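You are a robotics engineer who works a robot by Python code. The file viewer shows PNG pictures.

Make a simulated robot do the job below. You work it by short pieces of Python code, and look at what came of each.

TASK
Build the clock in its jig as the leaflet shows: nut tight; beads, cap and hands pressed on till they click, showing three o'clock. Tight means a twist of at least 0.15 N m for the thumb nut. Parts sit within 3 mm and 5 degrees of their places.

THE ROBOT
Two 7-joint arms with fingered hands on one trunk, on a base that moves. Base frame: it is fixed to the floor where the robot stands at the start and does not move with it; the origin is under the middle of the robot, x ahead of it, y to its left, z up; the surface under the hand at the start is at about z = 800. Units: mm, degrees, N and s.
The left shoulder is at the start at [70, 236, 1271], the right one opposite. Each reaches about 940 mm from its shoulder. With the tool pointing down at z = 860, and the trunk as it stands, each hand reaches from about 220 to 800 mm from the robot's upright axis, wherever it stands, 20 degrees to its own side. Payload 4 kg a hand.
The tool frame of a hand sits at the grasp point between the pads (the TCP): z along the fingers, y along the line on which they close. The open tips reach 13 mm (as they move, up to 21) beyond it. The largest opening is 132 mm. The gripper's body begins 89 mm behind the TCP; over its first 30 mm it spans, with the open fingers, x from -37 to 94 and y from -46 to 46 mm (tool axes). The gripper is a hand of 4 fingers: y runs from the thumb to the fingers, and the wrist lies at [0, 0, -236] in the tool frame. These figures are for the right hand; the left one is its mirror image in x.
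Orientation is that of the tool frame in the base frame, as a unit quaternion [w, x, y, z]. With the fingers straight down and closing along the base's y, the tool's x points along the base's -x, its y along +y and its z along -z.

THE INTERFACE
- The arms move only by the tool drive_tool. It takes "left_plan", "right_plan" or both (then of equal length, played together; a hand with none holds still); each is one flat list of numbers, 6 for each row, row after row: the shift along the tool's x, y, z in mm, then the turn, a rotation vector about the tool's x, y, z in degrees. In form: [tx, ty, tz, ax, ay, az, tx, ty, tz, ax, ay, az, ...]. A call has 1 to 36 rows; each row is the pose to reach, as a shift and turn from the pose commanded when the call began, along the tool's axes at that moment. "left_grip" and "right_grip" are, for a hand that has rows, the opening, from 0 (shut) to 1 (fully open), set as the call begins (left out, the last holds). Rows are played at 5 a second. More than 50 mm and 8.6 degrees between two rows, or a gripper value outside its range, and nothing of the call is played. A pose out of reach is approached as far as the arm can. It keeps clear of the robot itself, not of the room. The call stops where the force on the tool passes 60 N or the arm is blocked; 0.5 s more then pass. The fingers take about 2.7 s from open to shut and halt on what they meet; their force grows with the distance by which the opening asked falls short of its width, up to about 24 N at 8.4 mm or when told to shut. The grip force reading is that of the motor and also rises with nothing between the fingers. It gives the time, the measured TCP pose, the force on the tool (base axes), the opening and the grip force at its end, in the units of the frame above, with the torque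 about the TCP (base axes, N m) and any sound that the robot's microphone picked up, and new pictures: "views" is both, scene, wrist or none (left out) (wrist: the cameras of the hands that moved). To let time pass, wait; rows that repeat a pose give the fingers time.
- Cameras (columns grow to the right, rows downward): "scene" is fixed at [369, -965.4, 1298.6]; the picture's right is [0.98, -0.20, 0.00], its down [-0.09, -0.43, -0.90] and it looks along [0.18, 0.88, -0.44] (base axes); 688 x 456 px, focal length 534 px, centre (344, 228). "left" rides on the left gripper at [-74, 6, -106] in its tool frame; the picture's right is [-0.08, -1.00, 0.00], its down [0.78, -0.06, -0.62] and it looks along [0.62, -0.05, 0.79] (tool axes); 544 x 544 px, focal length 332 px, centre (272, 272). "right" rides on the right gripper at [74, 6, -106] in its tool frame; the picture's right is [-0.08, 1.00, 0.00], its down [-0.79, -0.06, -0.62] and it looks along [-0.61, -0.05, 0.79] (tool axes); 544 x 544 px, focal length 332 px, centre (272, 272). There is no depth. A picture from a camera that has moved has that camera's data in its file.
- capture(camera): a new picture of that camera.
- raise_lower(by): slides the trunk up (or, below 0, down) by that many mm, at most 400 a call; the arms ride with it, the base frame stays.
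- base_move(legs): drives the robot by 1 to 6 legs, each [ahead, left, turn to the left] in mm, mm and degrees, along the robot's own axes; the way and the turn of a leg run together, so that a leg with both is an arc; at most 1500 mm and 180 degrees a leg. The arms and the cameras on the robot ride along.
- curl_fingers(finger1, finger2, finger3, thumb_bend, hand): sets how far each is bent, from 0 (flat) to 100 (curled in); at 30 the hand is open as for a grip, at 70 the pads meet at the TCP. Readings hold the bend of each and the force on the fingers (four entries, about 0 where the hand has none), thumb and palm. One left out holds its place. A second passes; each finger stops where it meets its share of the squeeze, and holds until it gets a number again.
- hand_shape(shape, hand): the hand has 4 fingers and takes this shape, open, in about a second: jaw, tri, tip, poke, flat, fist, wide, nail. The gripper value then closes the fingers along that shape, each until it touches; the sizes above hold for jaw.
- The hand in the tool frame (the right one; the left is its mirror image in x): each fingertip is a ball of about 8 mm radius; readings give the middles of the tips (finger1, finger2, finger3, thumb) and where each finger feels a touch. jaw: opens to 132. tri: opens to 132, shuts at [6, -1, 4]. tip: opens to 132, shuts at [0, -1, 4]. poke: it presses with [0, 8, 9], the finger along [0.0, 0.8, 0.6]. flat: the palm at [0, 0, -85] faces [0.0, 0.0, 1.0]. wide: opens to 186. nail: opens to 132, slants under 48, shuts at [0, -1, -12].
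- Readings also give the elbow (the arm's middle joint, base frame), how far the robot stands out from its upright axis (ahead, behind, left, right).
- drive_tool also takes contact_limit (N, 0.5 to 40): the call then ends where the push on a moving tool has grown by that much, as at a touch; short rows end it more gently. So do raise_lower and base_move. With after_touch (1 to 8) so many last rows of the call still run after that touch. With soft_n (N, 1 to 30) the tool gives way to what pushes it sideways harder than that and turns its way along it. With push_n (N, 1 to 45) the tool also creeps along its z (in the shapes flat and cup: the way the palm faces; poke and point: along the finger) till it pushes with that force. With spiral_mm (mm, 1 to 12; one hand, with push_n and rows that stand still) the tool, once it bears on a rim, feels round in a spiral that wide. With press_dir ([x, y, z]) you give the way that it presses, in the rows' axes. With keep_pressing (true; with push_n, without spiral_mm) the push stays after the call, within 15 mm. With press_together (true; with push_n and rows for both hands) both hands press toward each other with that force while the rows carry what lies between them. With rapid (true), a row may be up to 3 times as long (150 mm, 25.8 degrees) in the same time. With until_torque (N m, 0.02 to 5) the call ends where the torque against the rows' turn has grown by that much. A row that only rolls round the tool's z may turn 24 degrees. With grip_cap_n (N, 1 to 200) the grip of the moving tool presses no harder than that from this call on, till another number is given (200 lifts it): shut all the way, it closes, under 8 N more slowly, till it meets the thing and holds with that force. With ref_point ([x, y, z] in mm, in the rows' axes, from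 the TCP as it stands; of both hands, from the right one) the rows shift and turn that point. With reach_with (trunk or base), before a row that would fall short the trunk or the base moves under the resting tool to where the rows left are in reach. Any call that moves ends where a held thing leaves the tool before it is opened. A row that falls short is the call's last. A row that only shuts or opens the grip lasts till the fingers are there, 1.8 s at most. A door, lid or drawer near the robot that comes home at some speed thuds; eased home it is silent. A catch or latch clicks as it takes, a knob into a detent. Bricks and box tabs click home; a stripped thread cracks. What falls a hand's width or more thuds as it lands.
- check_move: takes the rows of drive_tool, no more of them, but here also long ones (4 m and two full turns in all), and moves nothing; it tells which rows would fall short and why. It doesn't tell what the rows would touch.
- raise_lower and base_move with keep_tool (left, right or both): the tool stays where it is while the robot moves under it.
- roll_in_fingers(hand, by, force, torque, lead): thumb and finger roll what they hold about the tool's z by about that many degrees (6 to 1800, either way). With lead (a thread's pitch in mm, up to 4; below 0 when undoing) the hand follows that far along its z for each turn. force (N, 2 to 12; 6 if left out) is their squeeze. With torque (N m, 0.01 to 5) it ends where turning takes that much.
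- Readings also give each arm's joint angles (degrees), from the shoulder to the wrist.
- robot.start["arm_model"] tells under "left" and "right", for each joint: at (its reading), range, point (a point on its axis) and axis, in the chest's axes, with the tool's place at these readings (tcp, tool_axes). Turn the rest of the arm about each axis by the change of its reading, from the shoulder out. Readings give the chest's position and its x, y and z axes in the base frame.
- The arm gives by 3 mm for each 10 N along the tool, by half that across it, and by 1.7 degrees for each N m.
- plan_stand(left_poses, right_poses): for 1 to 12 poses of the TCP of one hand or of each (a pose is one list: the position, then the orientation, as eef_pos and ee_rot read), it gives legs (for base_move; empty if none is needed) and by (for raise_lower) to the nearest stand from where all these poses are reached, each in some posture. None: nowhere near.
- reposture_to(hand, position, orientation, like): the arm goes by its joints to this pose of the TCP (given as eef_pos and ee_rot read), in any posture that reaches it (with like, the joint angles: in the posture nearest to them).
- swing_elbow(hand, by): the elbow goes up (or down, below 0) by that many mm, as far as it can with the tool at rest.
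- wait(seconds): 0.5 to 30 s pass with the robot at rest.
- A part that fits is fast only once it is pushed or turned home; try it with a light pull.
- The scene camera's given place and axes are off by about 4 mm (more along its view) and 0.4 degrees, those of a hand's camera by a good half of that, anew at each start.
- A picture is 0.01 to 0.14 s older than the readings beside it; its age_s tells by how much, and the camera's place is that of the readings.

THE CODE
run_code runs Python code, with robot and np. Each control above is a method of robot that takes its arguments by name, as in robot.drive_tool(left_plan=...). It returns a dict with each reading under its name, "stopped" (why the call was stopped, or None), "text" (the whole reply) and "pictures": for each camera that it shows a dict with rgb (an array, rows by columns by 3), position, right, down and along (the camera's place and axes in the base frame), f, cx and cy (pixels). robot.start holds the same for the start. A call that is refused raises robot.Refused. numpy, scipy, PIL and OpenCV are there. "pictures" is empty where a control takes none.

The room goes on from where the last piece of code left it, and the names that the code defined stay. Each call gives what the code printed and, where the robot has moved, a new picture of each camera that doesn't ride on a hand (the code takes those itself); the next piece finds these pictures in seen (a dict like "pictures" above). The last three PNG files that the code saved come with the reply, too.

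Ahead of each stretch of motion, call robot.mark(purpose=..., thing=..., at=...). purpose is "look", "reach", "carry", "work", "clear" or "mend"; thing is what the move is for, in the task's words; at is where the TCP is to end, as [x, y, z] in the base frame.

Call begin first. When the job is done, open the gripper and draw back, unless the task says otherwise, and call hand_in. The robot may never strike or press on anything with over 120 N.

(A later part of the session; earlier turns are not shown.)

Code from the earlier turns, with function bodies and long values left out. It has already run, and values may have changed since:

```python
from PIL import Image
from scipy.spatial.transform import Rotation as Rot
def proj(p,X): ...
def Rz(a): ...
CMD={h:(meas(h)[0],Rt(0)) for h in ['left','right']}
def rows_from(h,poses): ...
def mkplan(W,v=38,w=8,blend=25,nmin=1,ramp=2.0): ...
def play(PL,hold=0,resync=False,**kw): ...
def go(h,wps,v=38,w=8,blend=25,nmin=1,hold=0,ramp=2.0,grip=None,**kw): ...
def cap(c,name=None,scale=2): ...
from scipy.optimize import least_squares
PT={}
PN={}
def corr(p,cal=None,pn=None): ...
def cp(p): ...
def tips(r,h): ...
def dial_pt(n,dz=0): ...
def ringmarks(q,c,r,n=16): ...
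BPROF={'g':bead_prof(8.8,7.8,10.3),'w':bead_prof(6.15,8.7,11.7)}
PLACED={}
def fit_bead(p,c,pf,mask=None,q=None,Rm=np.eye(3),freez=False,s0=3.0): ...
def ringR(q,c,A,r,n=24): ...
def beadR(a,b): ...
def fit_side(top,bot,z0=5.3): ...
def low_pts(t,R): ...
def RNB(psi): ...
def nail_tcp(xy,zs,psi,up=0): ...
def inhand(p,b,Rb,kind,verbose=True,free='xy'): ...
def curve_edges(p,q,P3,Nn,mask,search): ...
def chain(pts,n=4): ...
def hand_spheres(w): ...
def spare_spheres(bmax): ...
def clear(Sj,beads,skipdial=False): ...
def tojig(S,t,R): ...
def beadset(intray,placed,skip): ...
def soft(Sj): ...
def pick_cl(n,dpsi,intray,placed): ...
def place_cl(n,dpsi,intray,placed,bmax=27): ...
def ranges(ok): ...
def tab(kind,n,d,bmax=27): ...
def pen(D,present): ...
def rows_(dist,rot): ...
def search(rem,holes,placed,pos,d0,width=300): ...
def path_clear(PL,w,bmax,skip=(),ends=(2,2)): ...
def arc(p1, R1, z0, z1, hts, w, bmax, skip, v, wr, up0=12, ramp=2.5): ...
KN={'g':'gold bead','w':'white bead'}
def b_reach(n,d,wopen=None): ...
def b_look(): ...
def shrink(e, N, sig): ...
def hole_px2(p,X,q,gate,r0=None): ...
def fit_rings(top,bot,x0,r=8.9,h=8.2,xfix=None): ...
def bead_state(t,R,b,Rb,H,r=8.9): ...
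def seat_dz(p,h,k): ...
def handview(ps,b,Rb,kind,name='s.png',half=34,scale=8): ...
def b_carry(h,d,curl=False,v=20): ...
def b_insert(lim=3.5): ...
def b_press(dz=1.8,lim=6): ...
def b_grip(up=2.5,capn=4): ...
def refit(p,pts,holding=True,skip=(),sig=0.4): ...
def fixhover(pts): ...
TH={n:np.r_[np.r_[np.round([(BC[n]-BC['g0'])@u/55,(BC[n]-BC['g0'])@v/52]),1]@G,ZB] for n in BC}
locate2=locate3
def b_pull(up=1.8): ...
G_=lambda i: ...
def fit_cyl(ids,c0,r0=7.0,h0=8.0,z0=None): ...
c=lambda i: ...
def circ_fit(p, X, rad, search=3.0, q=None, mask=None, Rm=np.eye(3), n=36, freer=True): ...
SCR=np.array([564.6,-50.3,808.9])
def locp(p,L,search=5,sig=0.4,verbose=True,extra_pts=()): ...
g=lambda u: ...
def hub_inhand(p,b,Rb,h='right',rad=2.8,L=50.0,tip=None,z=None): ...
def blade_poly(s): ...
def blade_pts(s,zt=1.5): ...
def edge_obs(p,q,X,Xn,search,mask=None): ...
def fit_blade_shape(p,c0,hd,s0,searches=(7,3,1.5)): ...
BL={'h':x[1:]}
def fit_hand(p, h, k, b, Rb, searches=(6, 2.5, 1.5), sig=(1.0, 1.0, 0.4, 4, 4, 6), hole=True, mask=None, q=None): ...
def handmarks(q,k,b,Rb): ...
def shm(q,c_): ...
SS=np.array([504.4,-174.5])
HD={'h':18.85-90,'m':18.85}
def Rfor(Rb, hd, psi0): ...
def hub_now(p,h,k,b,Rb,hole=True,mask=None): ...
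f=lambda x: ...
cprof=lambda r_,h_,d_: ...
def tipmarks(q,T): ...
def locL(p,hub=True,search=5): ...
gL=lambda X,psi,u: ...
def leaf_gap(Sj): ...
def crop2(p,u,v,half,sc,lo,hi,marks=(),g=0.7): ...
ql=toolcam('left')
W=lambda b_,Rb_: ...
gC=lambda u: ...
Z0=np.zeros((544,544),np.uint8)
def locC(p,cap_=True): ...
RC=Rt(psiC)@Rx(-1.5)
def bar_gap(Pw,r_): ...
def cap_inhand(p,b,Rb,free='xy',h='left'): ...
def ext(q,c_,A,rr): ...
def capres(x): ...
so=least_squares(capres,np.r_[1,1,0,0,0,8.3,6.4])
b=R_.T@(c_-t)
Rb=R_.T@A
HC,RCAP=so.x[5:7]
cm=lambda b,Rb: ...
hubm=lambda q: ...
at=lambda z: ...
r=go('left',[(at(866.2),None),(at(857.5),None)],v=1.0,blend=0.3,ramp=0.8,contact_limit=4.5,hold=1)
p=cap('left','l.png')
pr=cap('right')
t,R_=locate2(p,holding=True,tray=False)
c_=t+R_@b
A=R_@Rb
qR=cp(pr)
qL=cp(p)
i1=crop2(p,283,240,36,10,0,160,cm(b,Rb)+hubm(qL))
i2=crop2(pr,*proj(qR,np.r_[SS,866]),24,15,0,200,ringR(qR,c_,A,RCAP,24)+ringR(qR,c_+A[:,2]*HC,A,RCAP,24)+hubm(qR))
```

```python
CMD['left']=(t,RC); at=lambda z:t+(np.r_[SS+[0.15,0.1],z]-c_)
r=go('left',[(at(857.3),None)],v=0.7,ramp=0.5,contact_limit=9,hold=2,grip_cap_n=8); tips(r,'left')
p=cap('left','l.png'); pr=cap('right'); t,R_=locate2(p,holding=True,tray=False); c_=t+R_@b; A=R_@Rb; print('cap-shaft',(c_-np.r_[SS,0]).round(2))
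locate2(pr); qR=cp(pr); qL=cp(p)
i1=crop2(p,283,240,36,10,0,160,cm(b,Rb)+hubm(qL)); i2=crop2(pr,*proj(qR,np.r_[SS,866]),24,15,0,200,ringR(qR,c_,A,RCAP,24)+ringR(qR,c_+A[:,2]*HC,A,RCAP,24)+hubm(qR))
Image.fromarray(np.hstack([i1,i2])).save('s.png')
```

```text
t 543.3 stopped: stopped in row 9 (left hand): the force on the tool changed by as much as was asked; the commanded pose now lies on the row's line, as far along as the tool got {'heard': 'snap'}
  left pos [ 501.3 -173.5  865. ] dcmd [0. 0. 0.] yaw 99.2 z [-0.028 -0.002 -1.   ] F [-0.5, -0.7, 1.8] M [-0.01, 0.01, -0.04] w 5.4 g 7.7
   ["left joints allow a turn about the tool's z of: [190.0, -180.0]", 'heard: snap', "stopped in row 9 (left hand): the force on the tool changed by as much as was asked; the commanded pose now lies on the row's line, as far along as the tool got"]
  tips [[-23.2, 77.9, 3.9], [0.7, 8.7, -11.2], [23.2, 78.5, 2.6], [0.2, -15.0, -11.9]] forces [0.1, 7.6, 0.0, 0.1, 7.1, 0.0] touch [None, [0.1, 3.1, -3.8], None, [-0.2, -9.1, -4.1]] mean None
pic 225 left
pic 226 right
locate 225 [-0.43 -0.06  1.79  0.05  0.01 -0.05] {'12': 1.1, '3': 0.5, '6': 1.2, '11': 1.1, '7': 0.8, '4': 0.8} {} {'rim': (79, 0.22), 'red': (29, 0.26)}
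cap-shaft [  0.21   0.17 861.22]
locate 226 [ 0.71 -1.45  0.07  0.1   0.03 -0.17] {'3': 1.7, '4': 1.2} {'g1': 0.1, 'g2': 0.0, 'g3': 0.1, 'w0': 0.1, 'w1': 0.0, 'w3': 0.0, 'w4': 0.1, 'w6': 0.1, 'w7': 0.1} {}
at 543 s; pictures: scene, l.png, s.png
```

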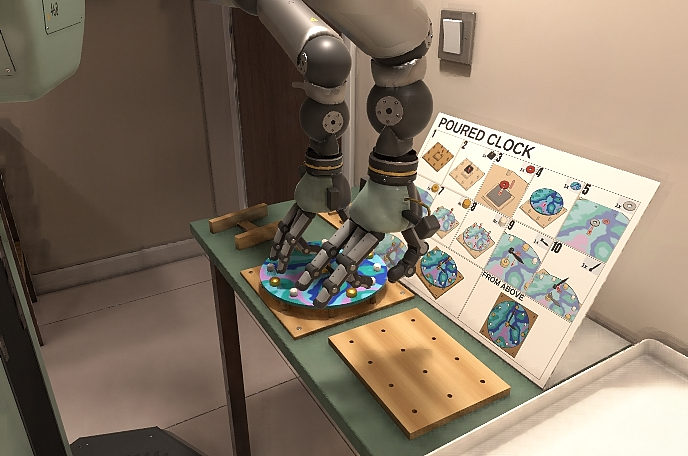

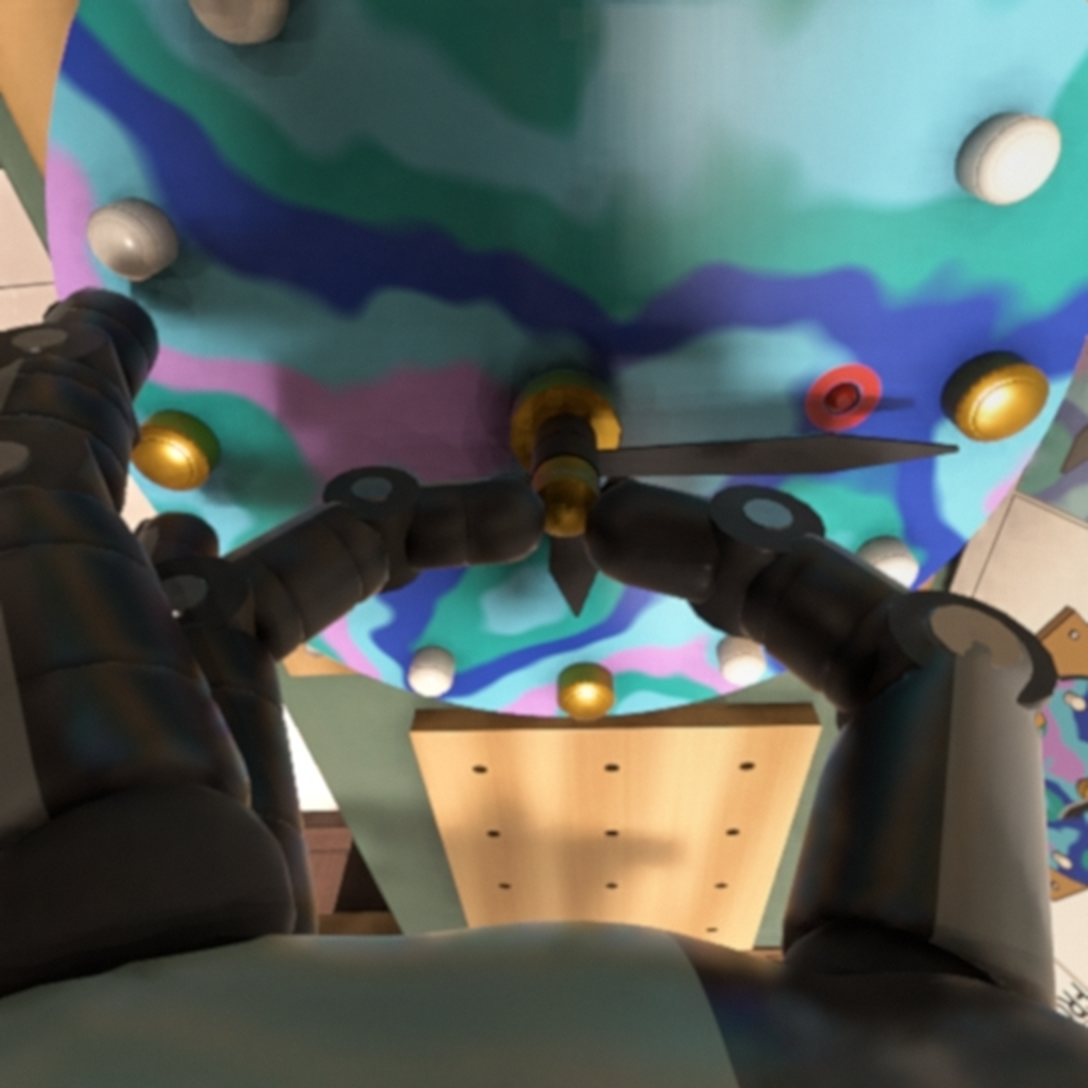

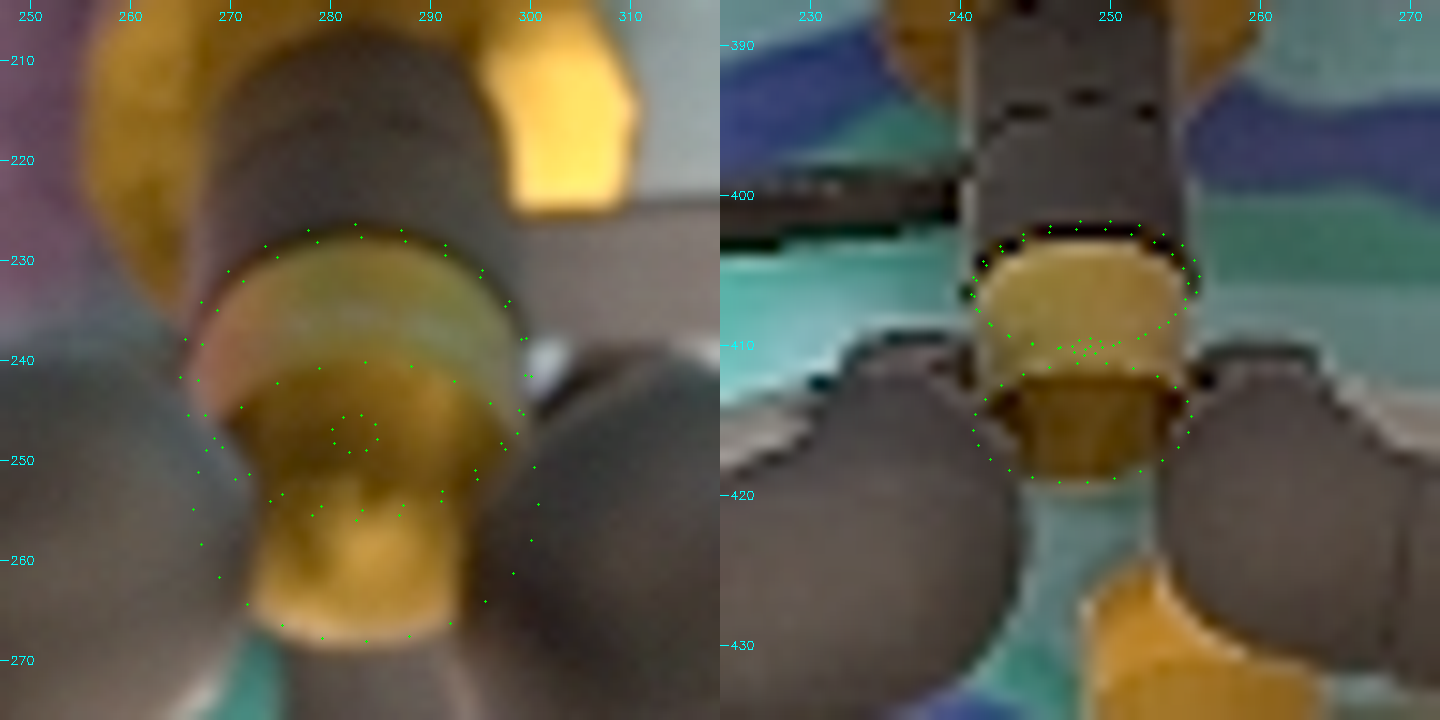

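```python
z0=t[2]; CMD['left']=(t,RC); tgt=t+[0,0,2.0]
robot.mark(purpose='work',thing='cap',at=list(map(float,tgt)))
r=go('left',[(tgt,None)],v=1.5,ramp=0.1,hold=2); tips(r,'left')
p=cap('left'); pr=cap('right'); t,R_=locate2(p,holding=True,tray=False); print('hand rose',t[2]-z0); CMD['left']=(t,RC)
locate2(pr); qR=cp(pr); qL=cp(p); seat=lambda q:ringmarks(q,np.r_[SS,861.5],RCAP,24)+ringmarks(q,np.r_[SS,861.5+HC],RCAP,24)
Image.fromarray(np.hstack([crop2(p,283,240,36,10,0,160,seat(qL)),crop2(pr,*proj(qR,np.r_[SS,866]),24,15,0,200,seat(qR))])).save('s.png')
```

```text
t 544.1 stopped: None {}
  left pos [ 501.5 -173.4  865.5] dcmd [-0.4  1.2 -0.3] yaw 99.2 z [-0.031 -0.002 -1.   ] F [-1.4, -1.1, -2.1] M [-0.05, 0.03, -0.01] w 4.8 g 7.4
   ["left joints allow a turn about the tool's z of: [190.0, -180.0]"]
  tips [[-23.2, 77.9, 3.9], [-0.6, 8.6, -10.1], [23.2, 78.5, 2.6], [0.2, -15.0, -11.9]] forces [0.1, 6.4, 0.0, 0.0, 5.7, 0.1] touch [None, [-0.4, 4.6, -3.1], None, [-0.3, -9.4, -2.6]] mean [-0.89, -0.7, -1.83]
pic 227 left
pic 228 right
locate 227 [-0.82  0.37 -0.01  0.16  0.01  0.06] {'12': 1.4, '3': 0.6, '6': 0.8, '11': 1.2, '7': 1.6, '4': 0.7} {} {'rim': (79, 0.26), 'red': (29, 0.29)}
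hand rose 0.48978598504197635
locate 228 [ 0.76 -1.4   0.1   0.11  0.03 -0.21] {'3': 2.6, '4': 1.8} {'g1': 0.1, 'g2': 0.1, 'g3': 0.1, 'w0': 0.1, 'w1': 0.1, 'w3': 0.0, 'w4': 0.1, 'w6': 0.1, 'w7': 0.2} {}
at 544 s; pictures: scene, s.png
```

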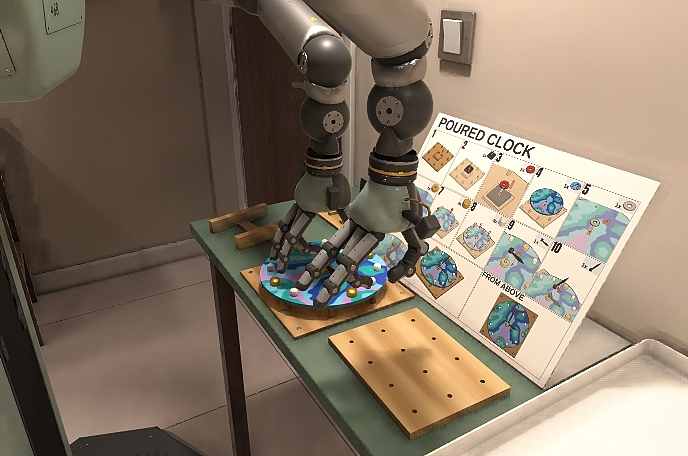

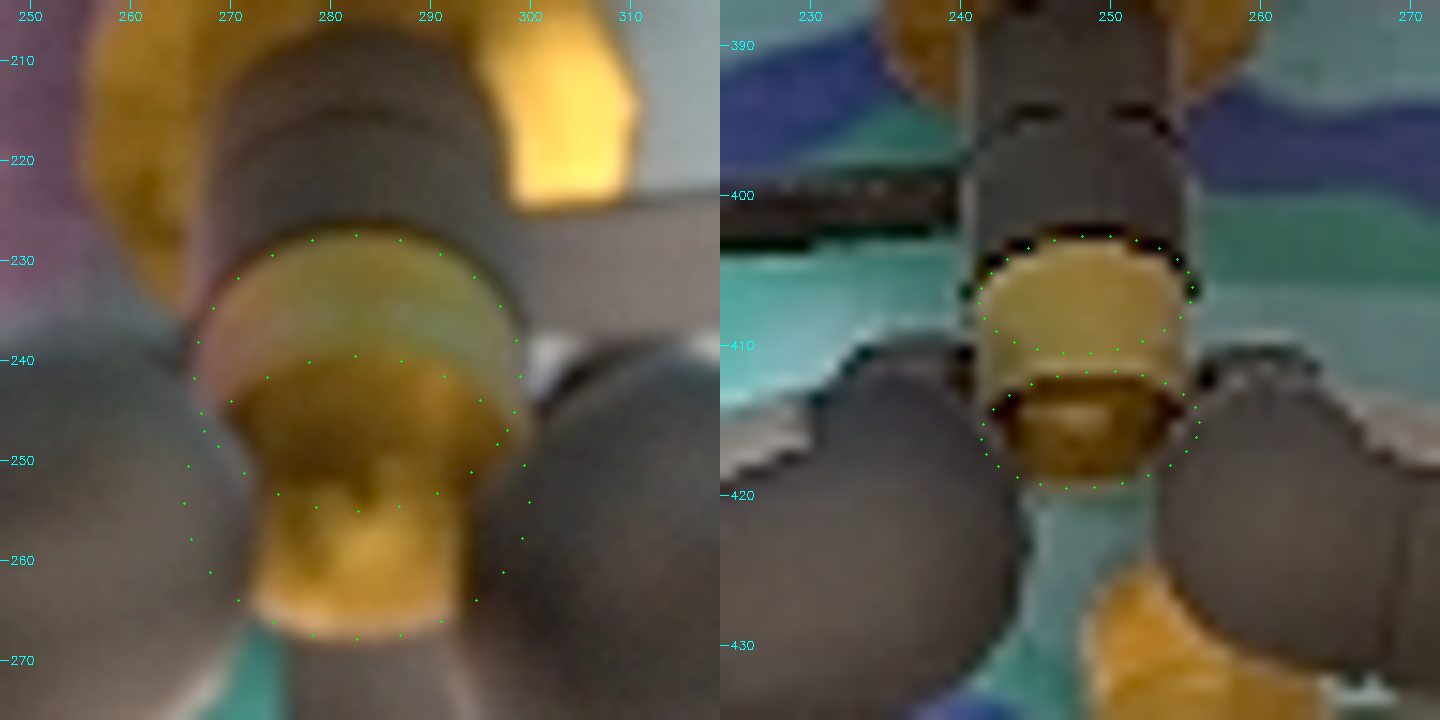

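```python
p0,R0=CMD['left']; pe=np.array([455.0,10,975])
PL=mkplan({'left':[(p0+[0,0,60],None),(pe,None)]},v=26,w=7,blend=20,ramp=2.0,nmin=13); PL['left']=[CMD['left']]+PL['left']
PL['right']=[CMD['right']]*len(PL['left'])
ck=robot.check_move(left_plan=rows_from('left',PL['left']))['text']; print(ck,[x[0].round(0).tolist() for x in PL['left'][:6]]); assert ck.startswith('every row')
robot.mark(purpose='clear',thing='clock',at=list(map(float,pe)))
r=play(PL,left_grip=1.0,right_grip=1.0); tips(r,'left'); tips(r,'right')
p=cap('left','l.png'); pr=cap('right','r.png')
```

```text
every row is in reach
left fingertips at the last pose, as now bent (base frame): [[375.0, 22.0, 975.0], [447.0, 10.0, 986.0], [383.0, -24.0, 975.0], [471.0, 14.0, 988.0]] [[502.0, -175.0, 864.0], [502.0, -175.0, 870.0], [502.0, -175.0, 887.0], [502.0, -174.0, 910.0], [498.0, -161.0, 927.0], [493.0, -140.0, 934.0]]
t 549.8 stopped: None {}
  left pos [455.7  12.  977.3] dcmd [0.7 2.  2.3] yaw 99.2 z [-0.031 -0.005 -1.   ] F [-0.7, 0.5, -0.9] M [0.04, -0.03, 0.0] w 131.4 g 0.0
  right pos [ 542.4 -381.2  922.7] dcmd [-0.6  1.8  2.7] yaw 109.3 z [-0.079 -0.035 -0.996] F [0.7, -0.3, 0.8] M [0.0, 0.01, -0.01] w 132.0 g 0.0
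   ["left joints allow a turn about the tool's z of: [180.0, -170.0]", "right joints allow a turn about the tool's z of: [230.0, -120.0]"]
  tips [[-22.8, 98.9, -8.0], [0.3, 74.0, 4.5], [22.8, 96.2, -6.0], [0.0, -75.6, 2.8]] forces [0.0, 0.1, 0.0, 0.1, 0.1, 0.0] touch None mean None
  tips [[23.1, 102.2, -11.8], [0.5, 73.0, 4.7], [-23.2, 102.3, -12.8], [-0.3, -76.0, 3.7]] forces [0.0, 0.1, 0.1, 0.0, 0.0, 0.0] touch None mean None
pic 229 left
pic 230 right
at 550 s; pictures: scene, l.png, r.png
```

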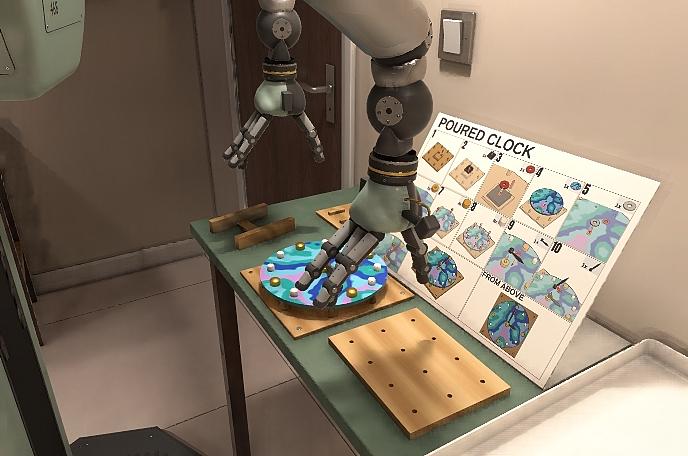

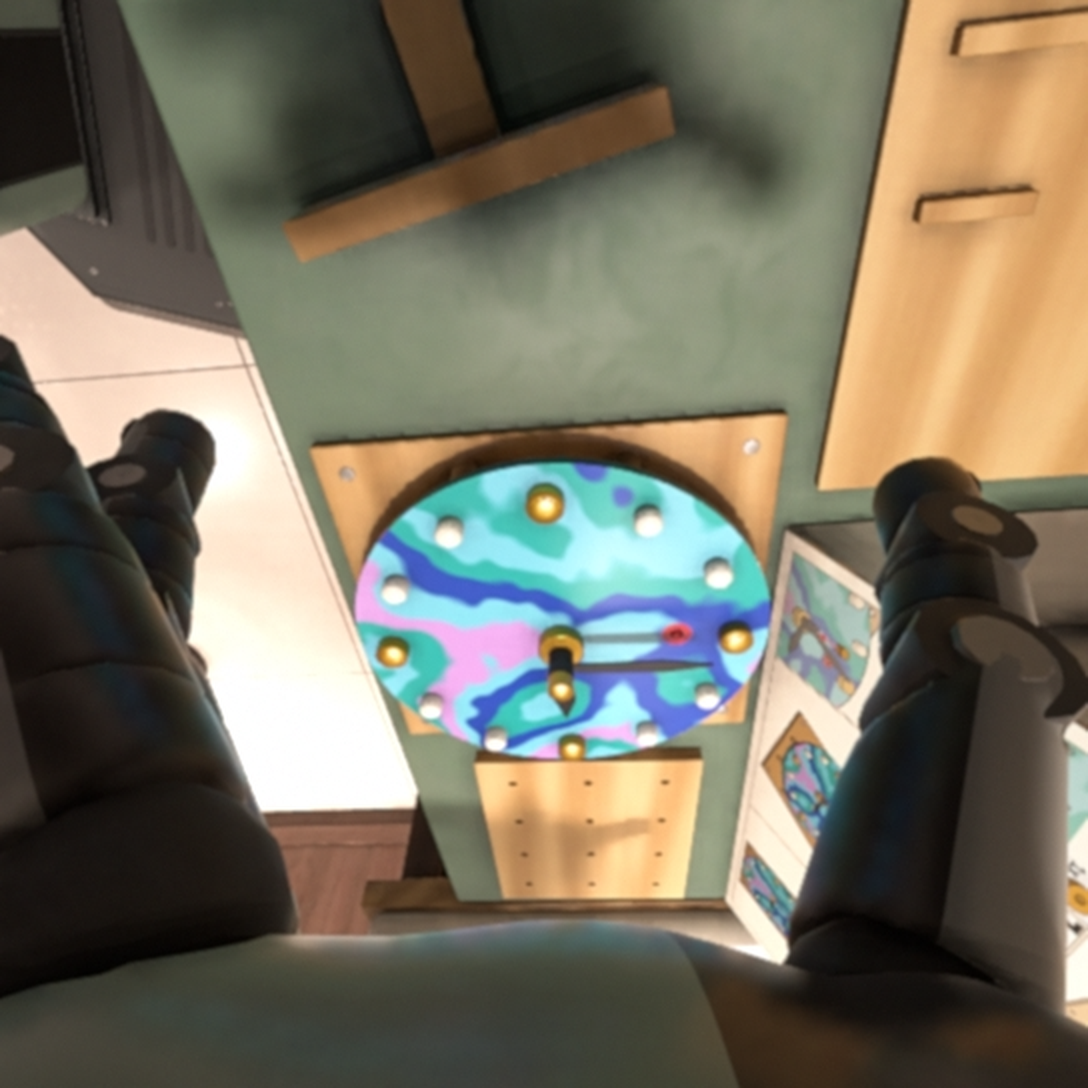

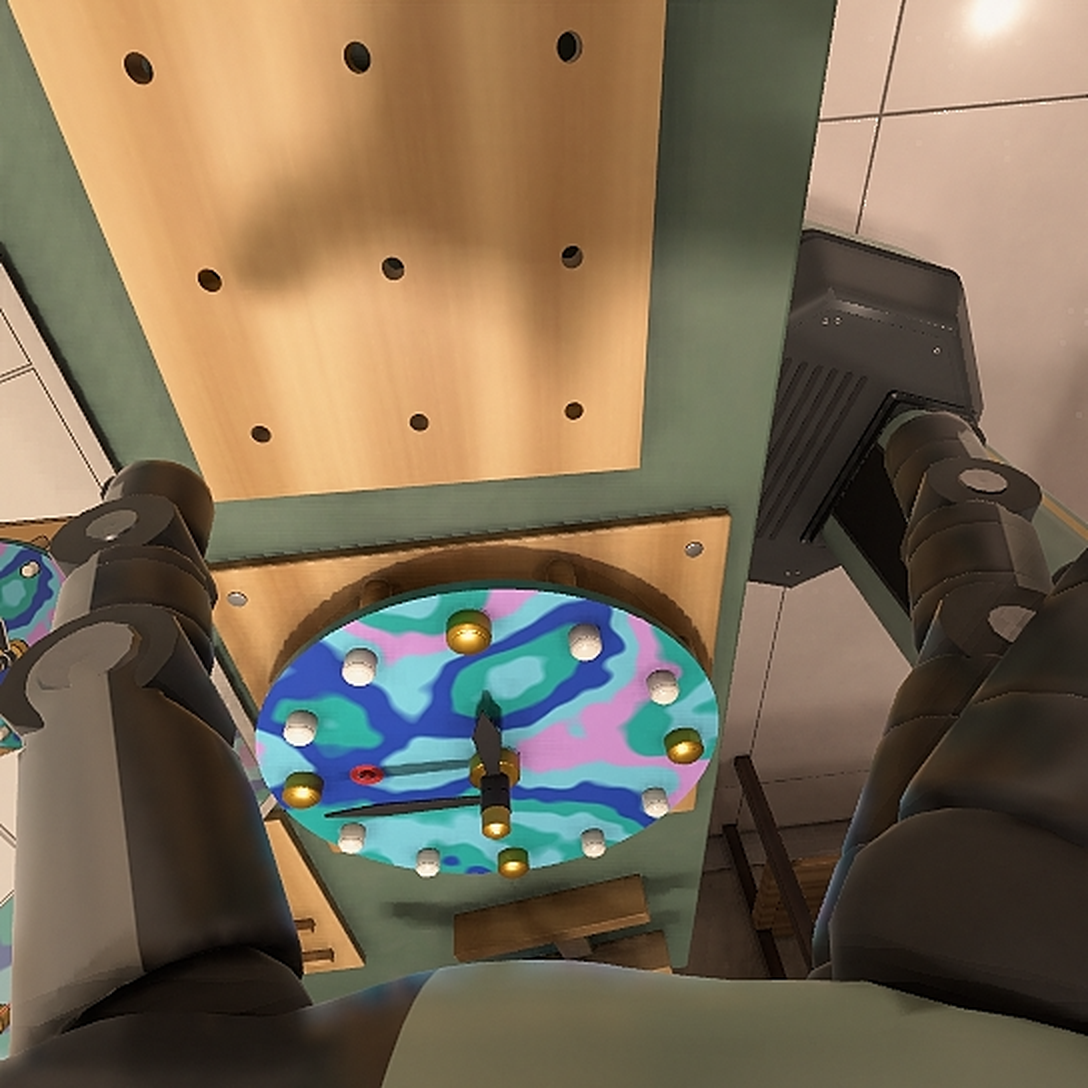

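```python
p,pr=G_(229),G_(230)
SC={'FL':SCR,'NL':PT['sNL'],'NR':PT['sNR'],'FR':PT['sFR']}
for p_,names,holes in ((pr,('NR','FR'),True),(p,('FL','NL'),False)):
    PN[p_['id']]=np.zeros(6)
    for sr_ in (3,1.8):
        q=cp(p_); pts=[(SC[n],circ_fit(p_,SC[n],3.9,sr_)[0],0.8) for n in names]
        for n,X in TH.items():
            u,v=proj(q,X)
            if holes and 12<u<532 and 12<v<532: pts.append((X,circ_fit(p_,X,3.3,sr_)[0],0.4))
        so=least_squares(lambda x:np.concatenate([(proj(corr(p_,None,x),X)-uv)/sg for X,uv,sg in pts]+[x/np.array([.8,.8,.7,.08,.08,.12])]),PN[p_['id']],loss='soft_l1',f_scale=1.5); PN[p_['id']]=so.x
    q=cp(p_); D={}
    for n,k in sorted(PLACED.items()): D[n]=fit_bead(p_,dial_pt(n),BPROF[k],Z0,s0=2.5)[0][:2]
    P0=np.array([dial_pt(n)[:2] for n in D]); P1=np.array(list(D.values())); m0,m1=P0.mean(0),P1.mean(0); a,b_=P0-m0,P1-m1
    ang=np.degrees(np.arctan2((a[:,0]*b_[:,1]-a[:,1]*b_[:,0]).sum(),(a*b_).sum()))
    print(p_['cam'],'dial shift',(m1-m0).round(2),'turn',ang.round(2),'bead residuals',np.linalg.norm(b_-a@Rz(ang)[:2,:2].T,axis=1).round(1))
    for k,z,hd in (('h',844.0,-71.7),('m',853.0,17.0)):
        B=blade_pts(BL[k]); B=B[B[:,0]>16]; c0=np.r_[SS+(m1-m0),z]; x=np.array([hd])
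        for sr_ in (2,1.3):
            ok,N,s=edge_obs(p_,q,c0+B[:,:3]@Rz(x[0]).T,B[:,3:]@Rz(x[0]).T,sr_)
            x=least_squares(lambda y:((proj(q,c0+(B[:,:3]-[0,0,0.6])@Rz(y[0]).T)*N).sum(1)-s-y[1])[ok],[x[0],0],loss='soft_l1',f_scale=0.3).x
        print('  ',KN[k],'heading',x[0].round(1),'off by',(x[0]-HD[k]).round(1))
s0=robot.start['pictures']['scene']['rgb']; s1=robot.capture(camera='scene')['pictures']['scene']['rgb']
Image.fromarray(np.vstack([s0,s1])).resize((1032,1368),Image.LANCZOS).save('s.png')
Image.fromarray(crop2(pr,244,365,125,4,0,255,g=1.0)).save('r.png')
```

```text
right dial shift [0.27 1.65] turn 0.04 bead residuals [0.4 0.8 0.5 0.6 0.4 0.6 0.3 0.5 1.1 0.1 0.3 0.4]
   hour hand heading -70.9 off by 0.2
   minute hand heading 17.0 off by -1.9
left dial shift [0.53 0.51] turn 0.05 bead residuals [0.3 0.4 0.9 0.3 0.2 0.3 0.1 0.2 0.3 0.4 0.2 0.2]
   hour hand heading -71.6 off by -0.5
   minute hand heading 17.9 off by -0.9
at 550 s; pictures: s.png, r.png
```

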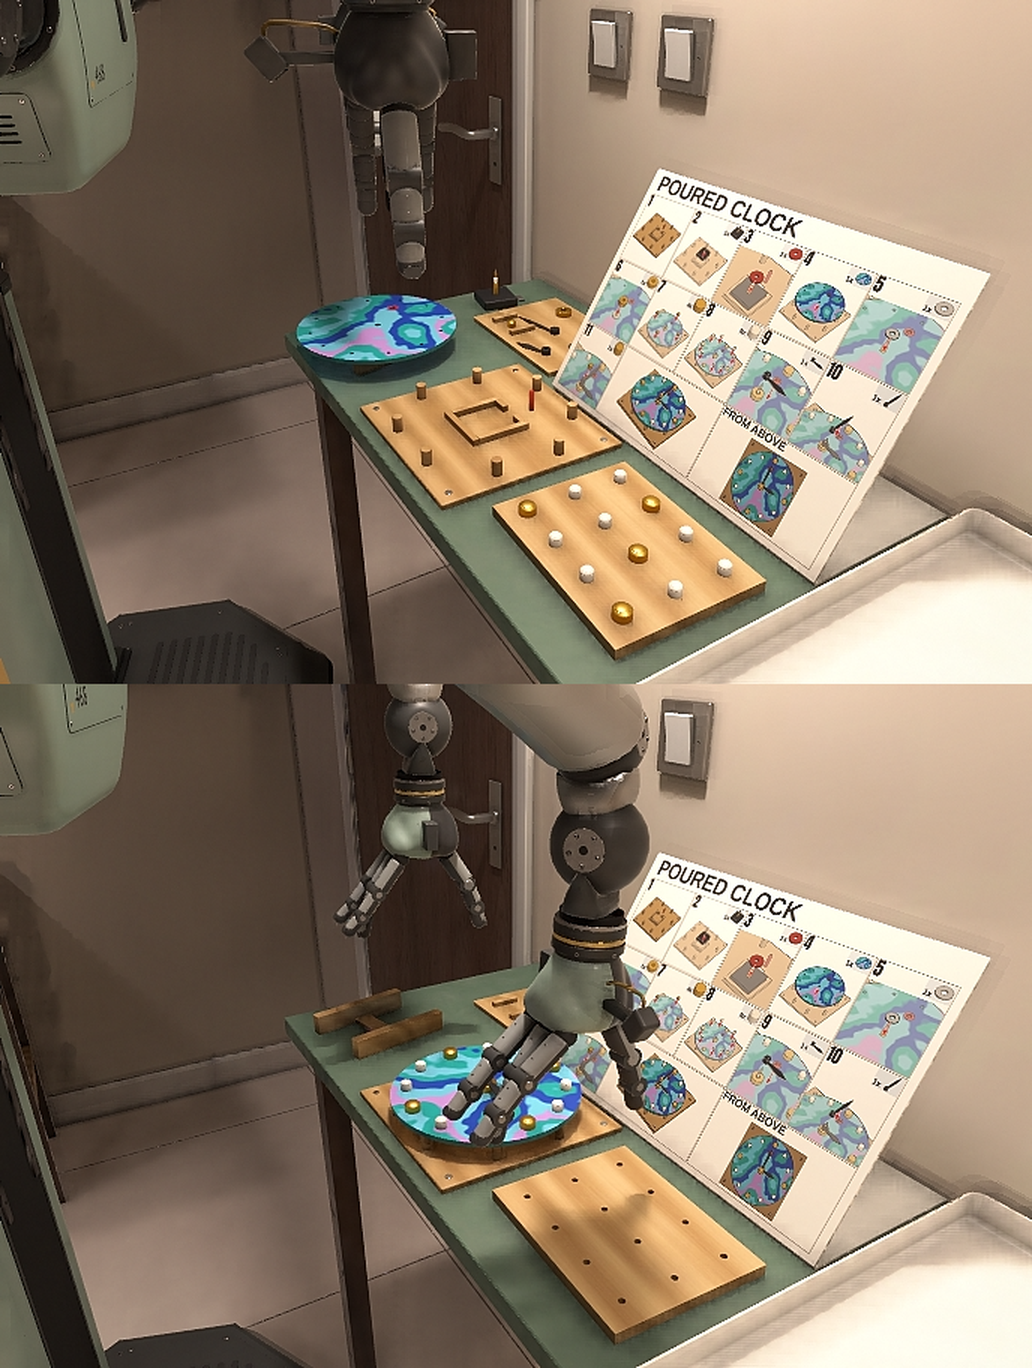

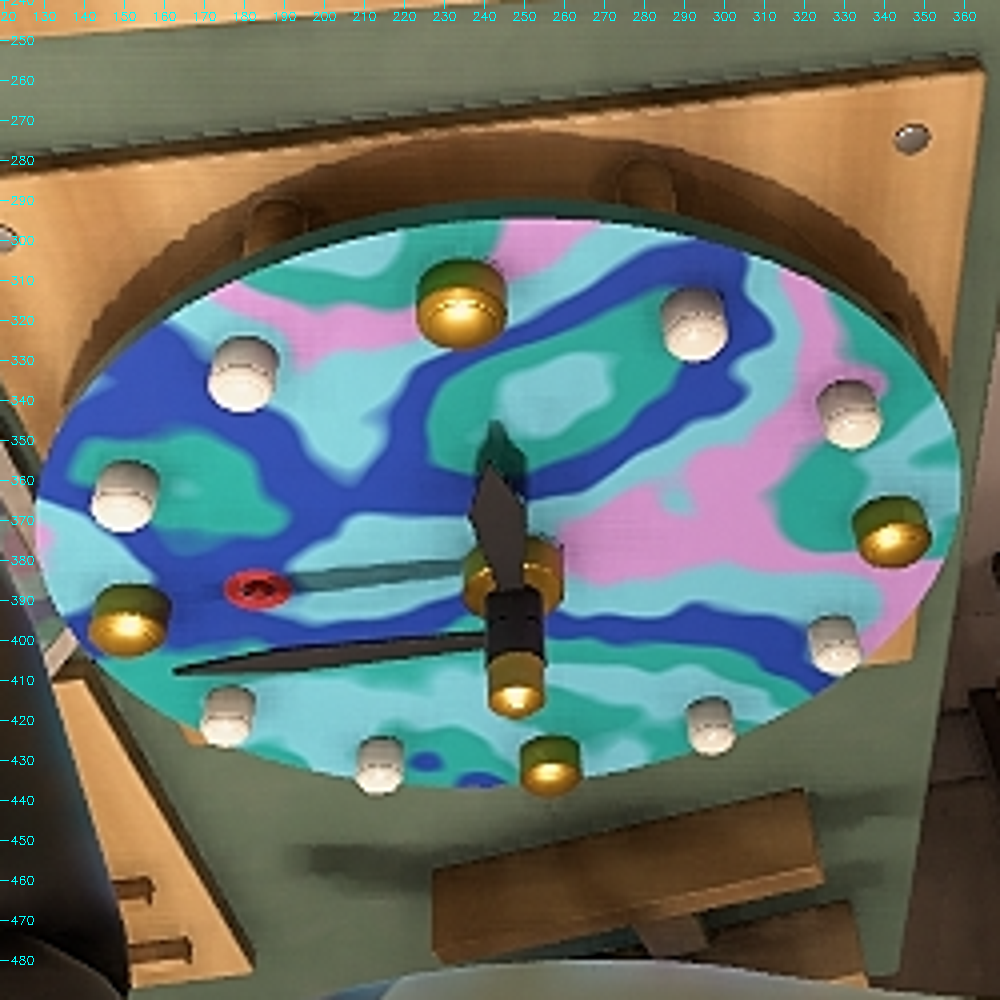

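Request:
hand_in()

```text
Handed in.
```

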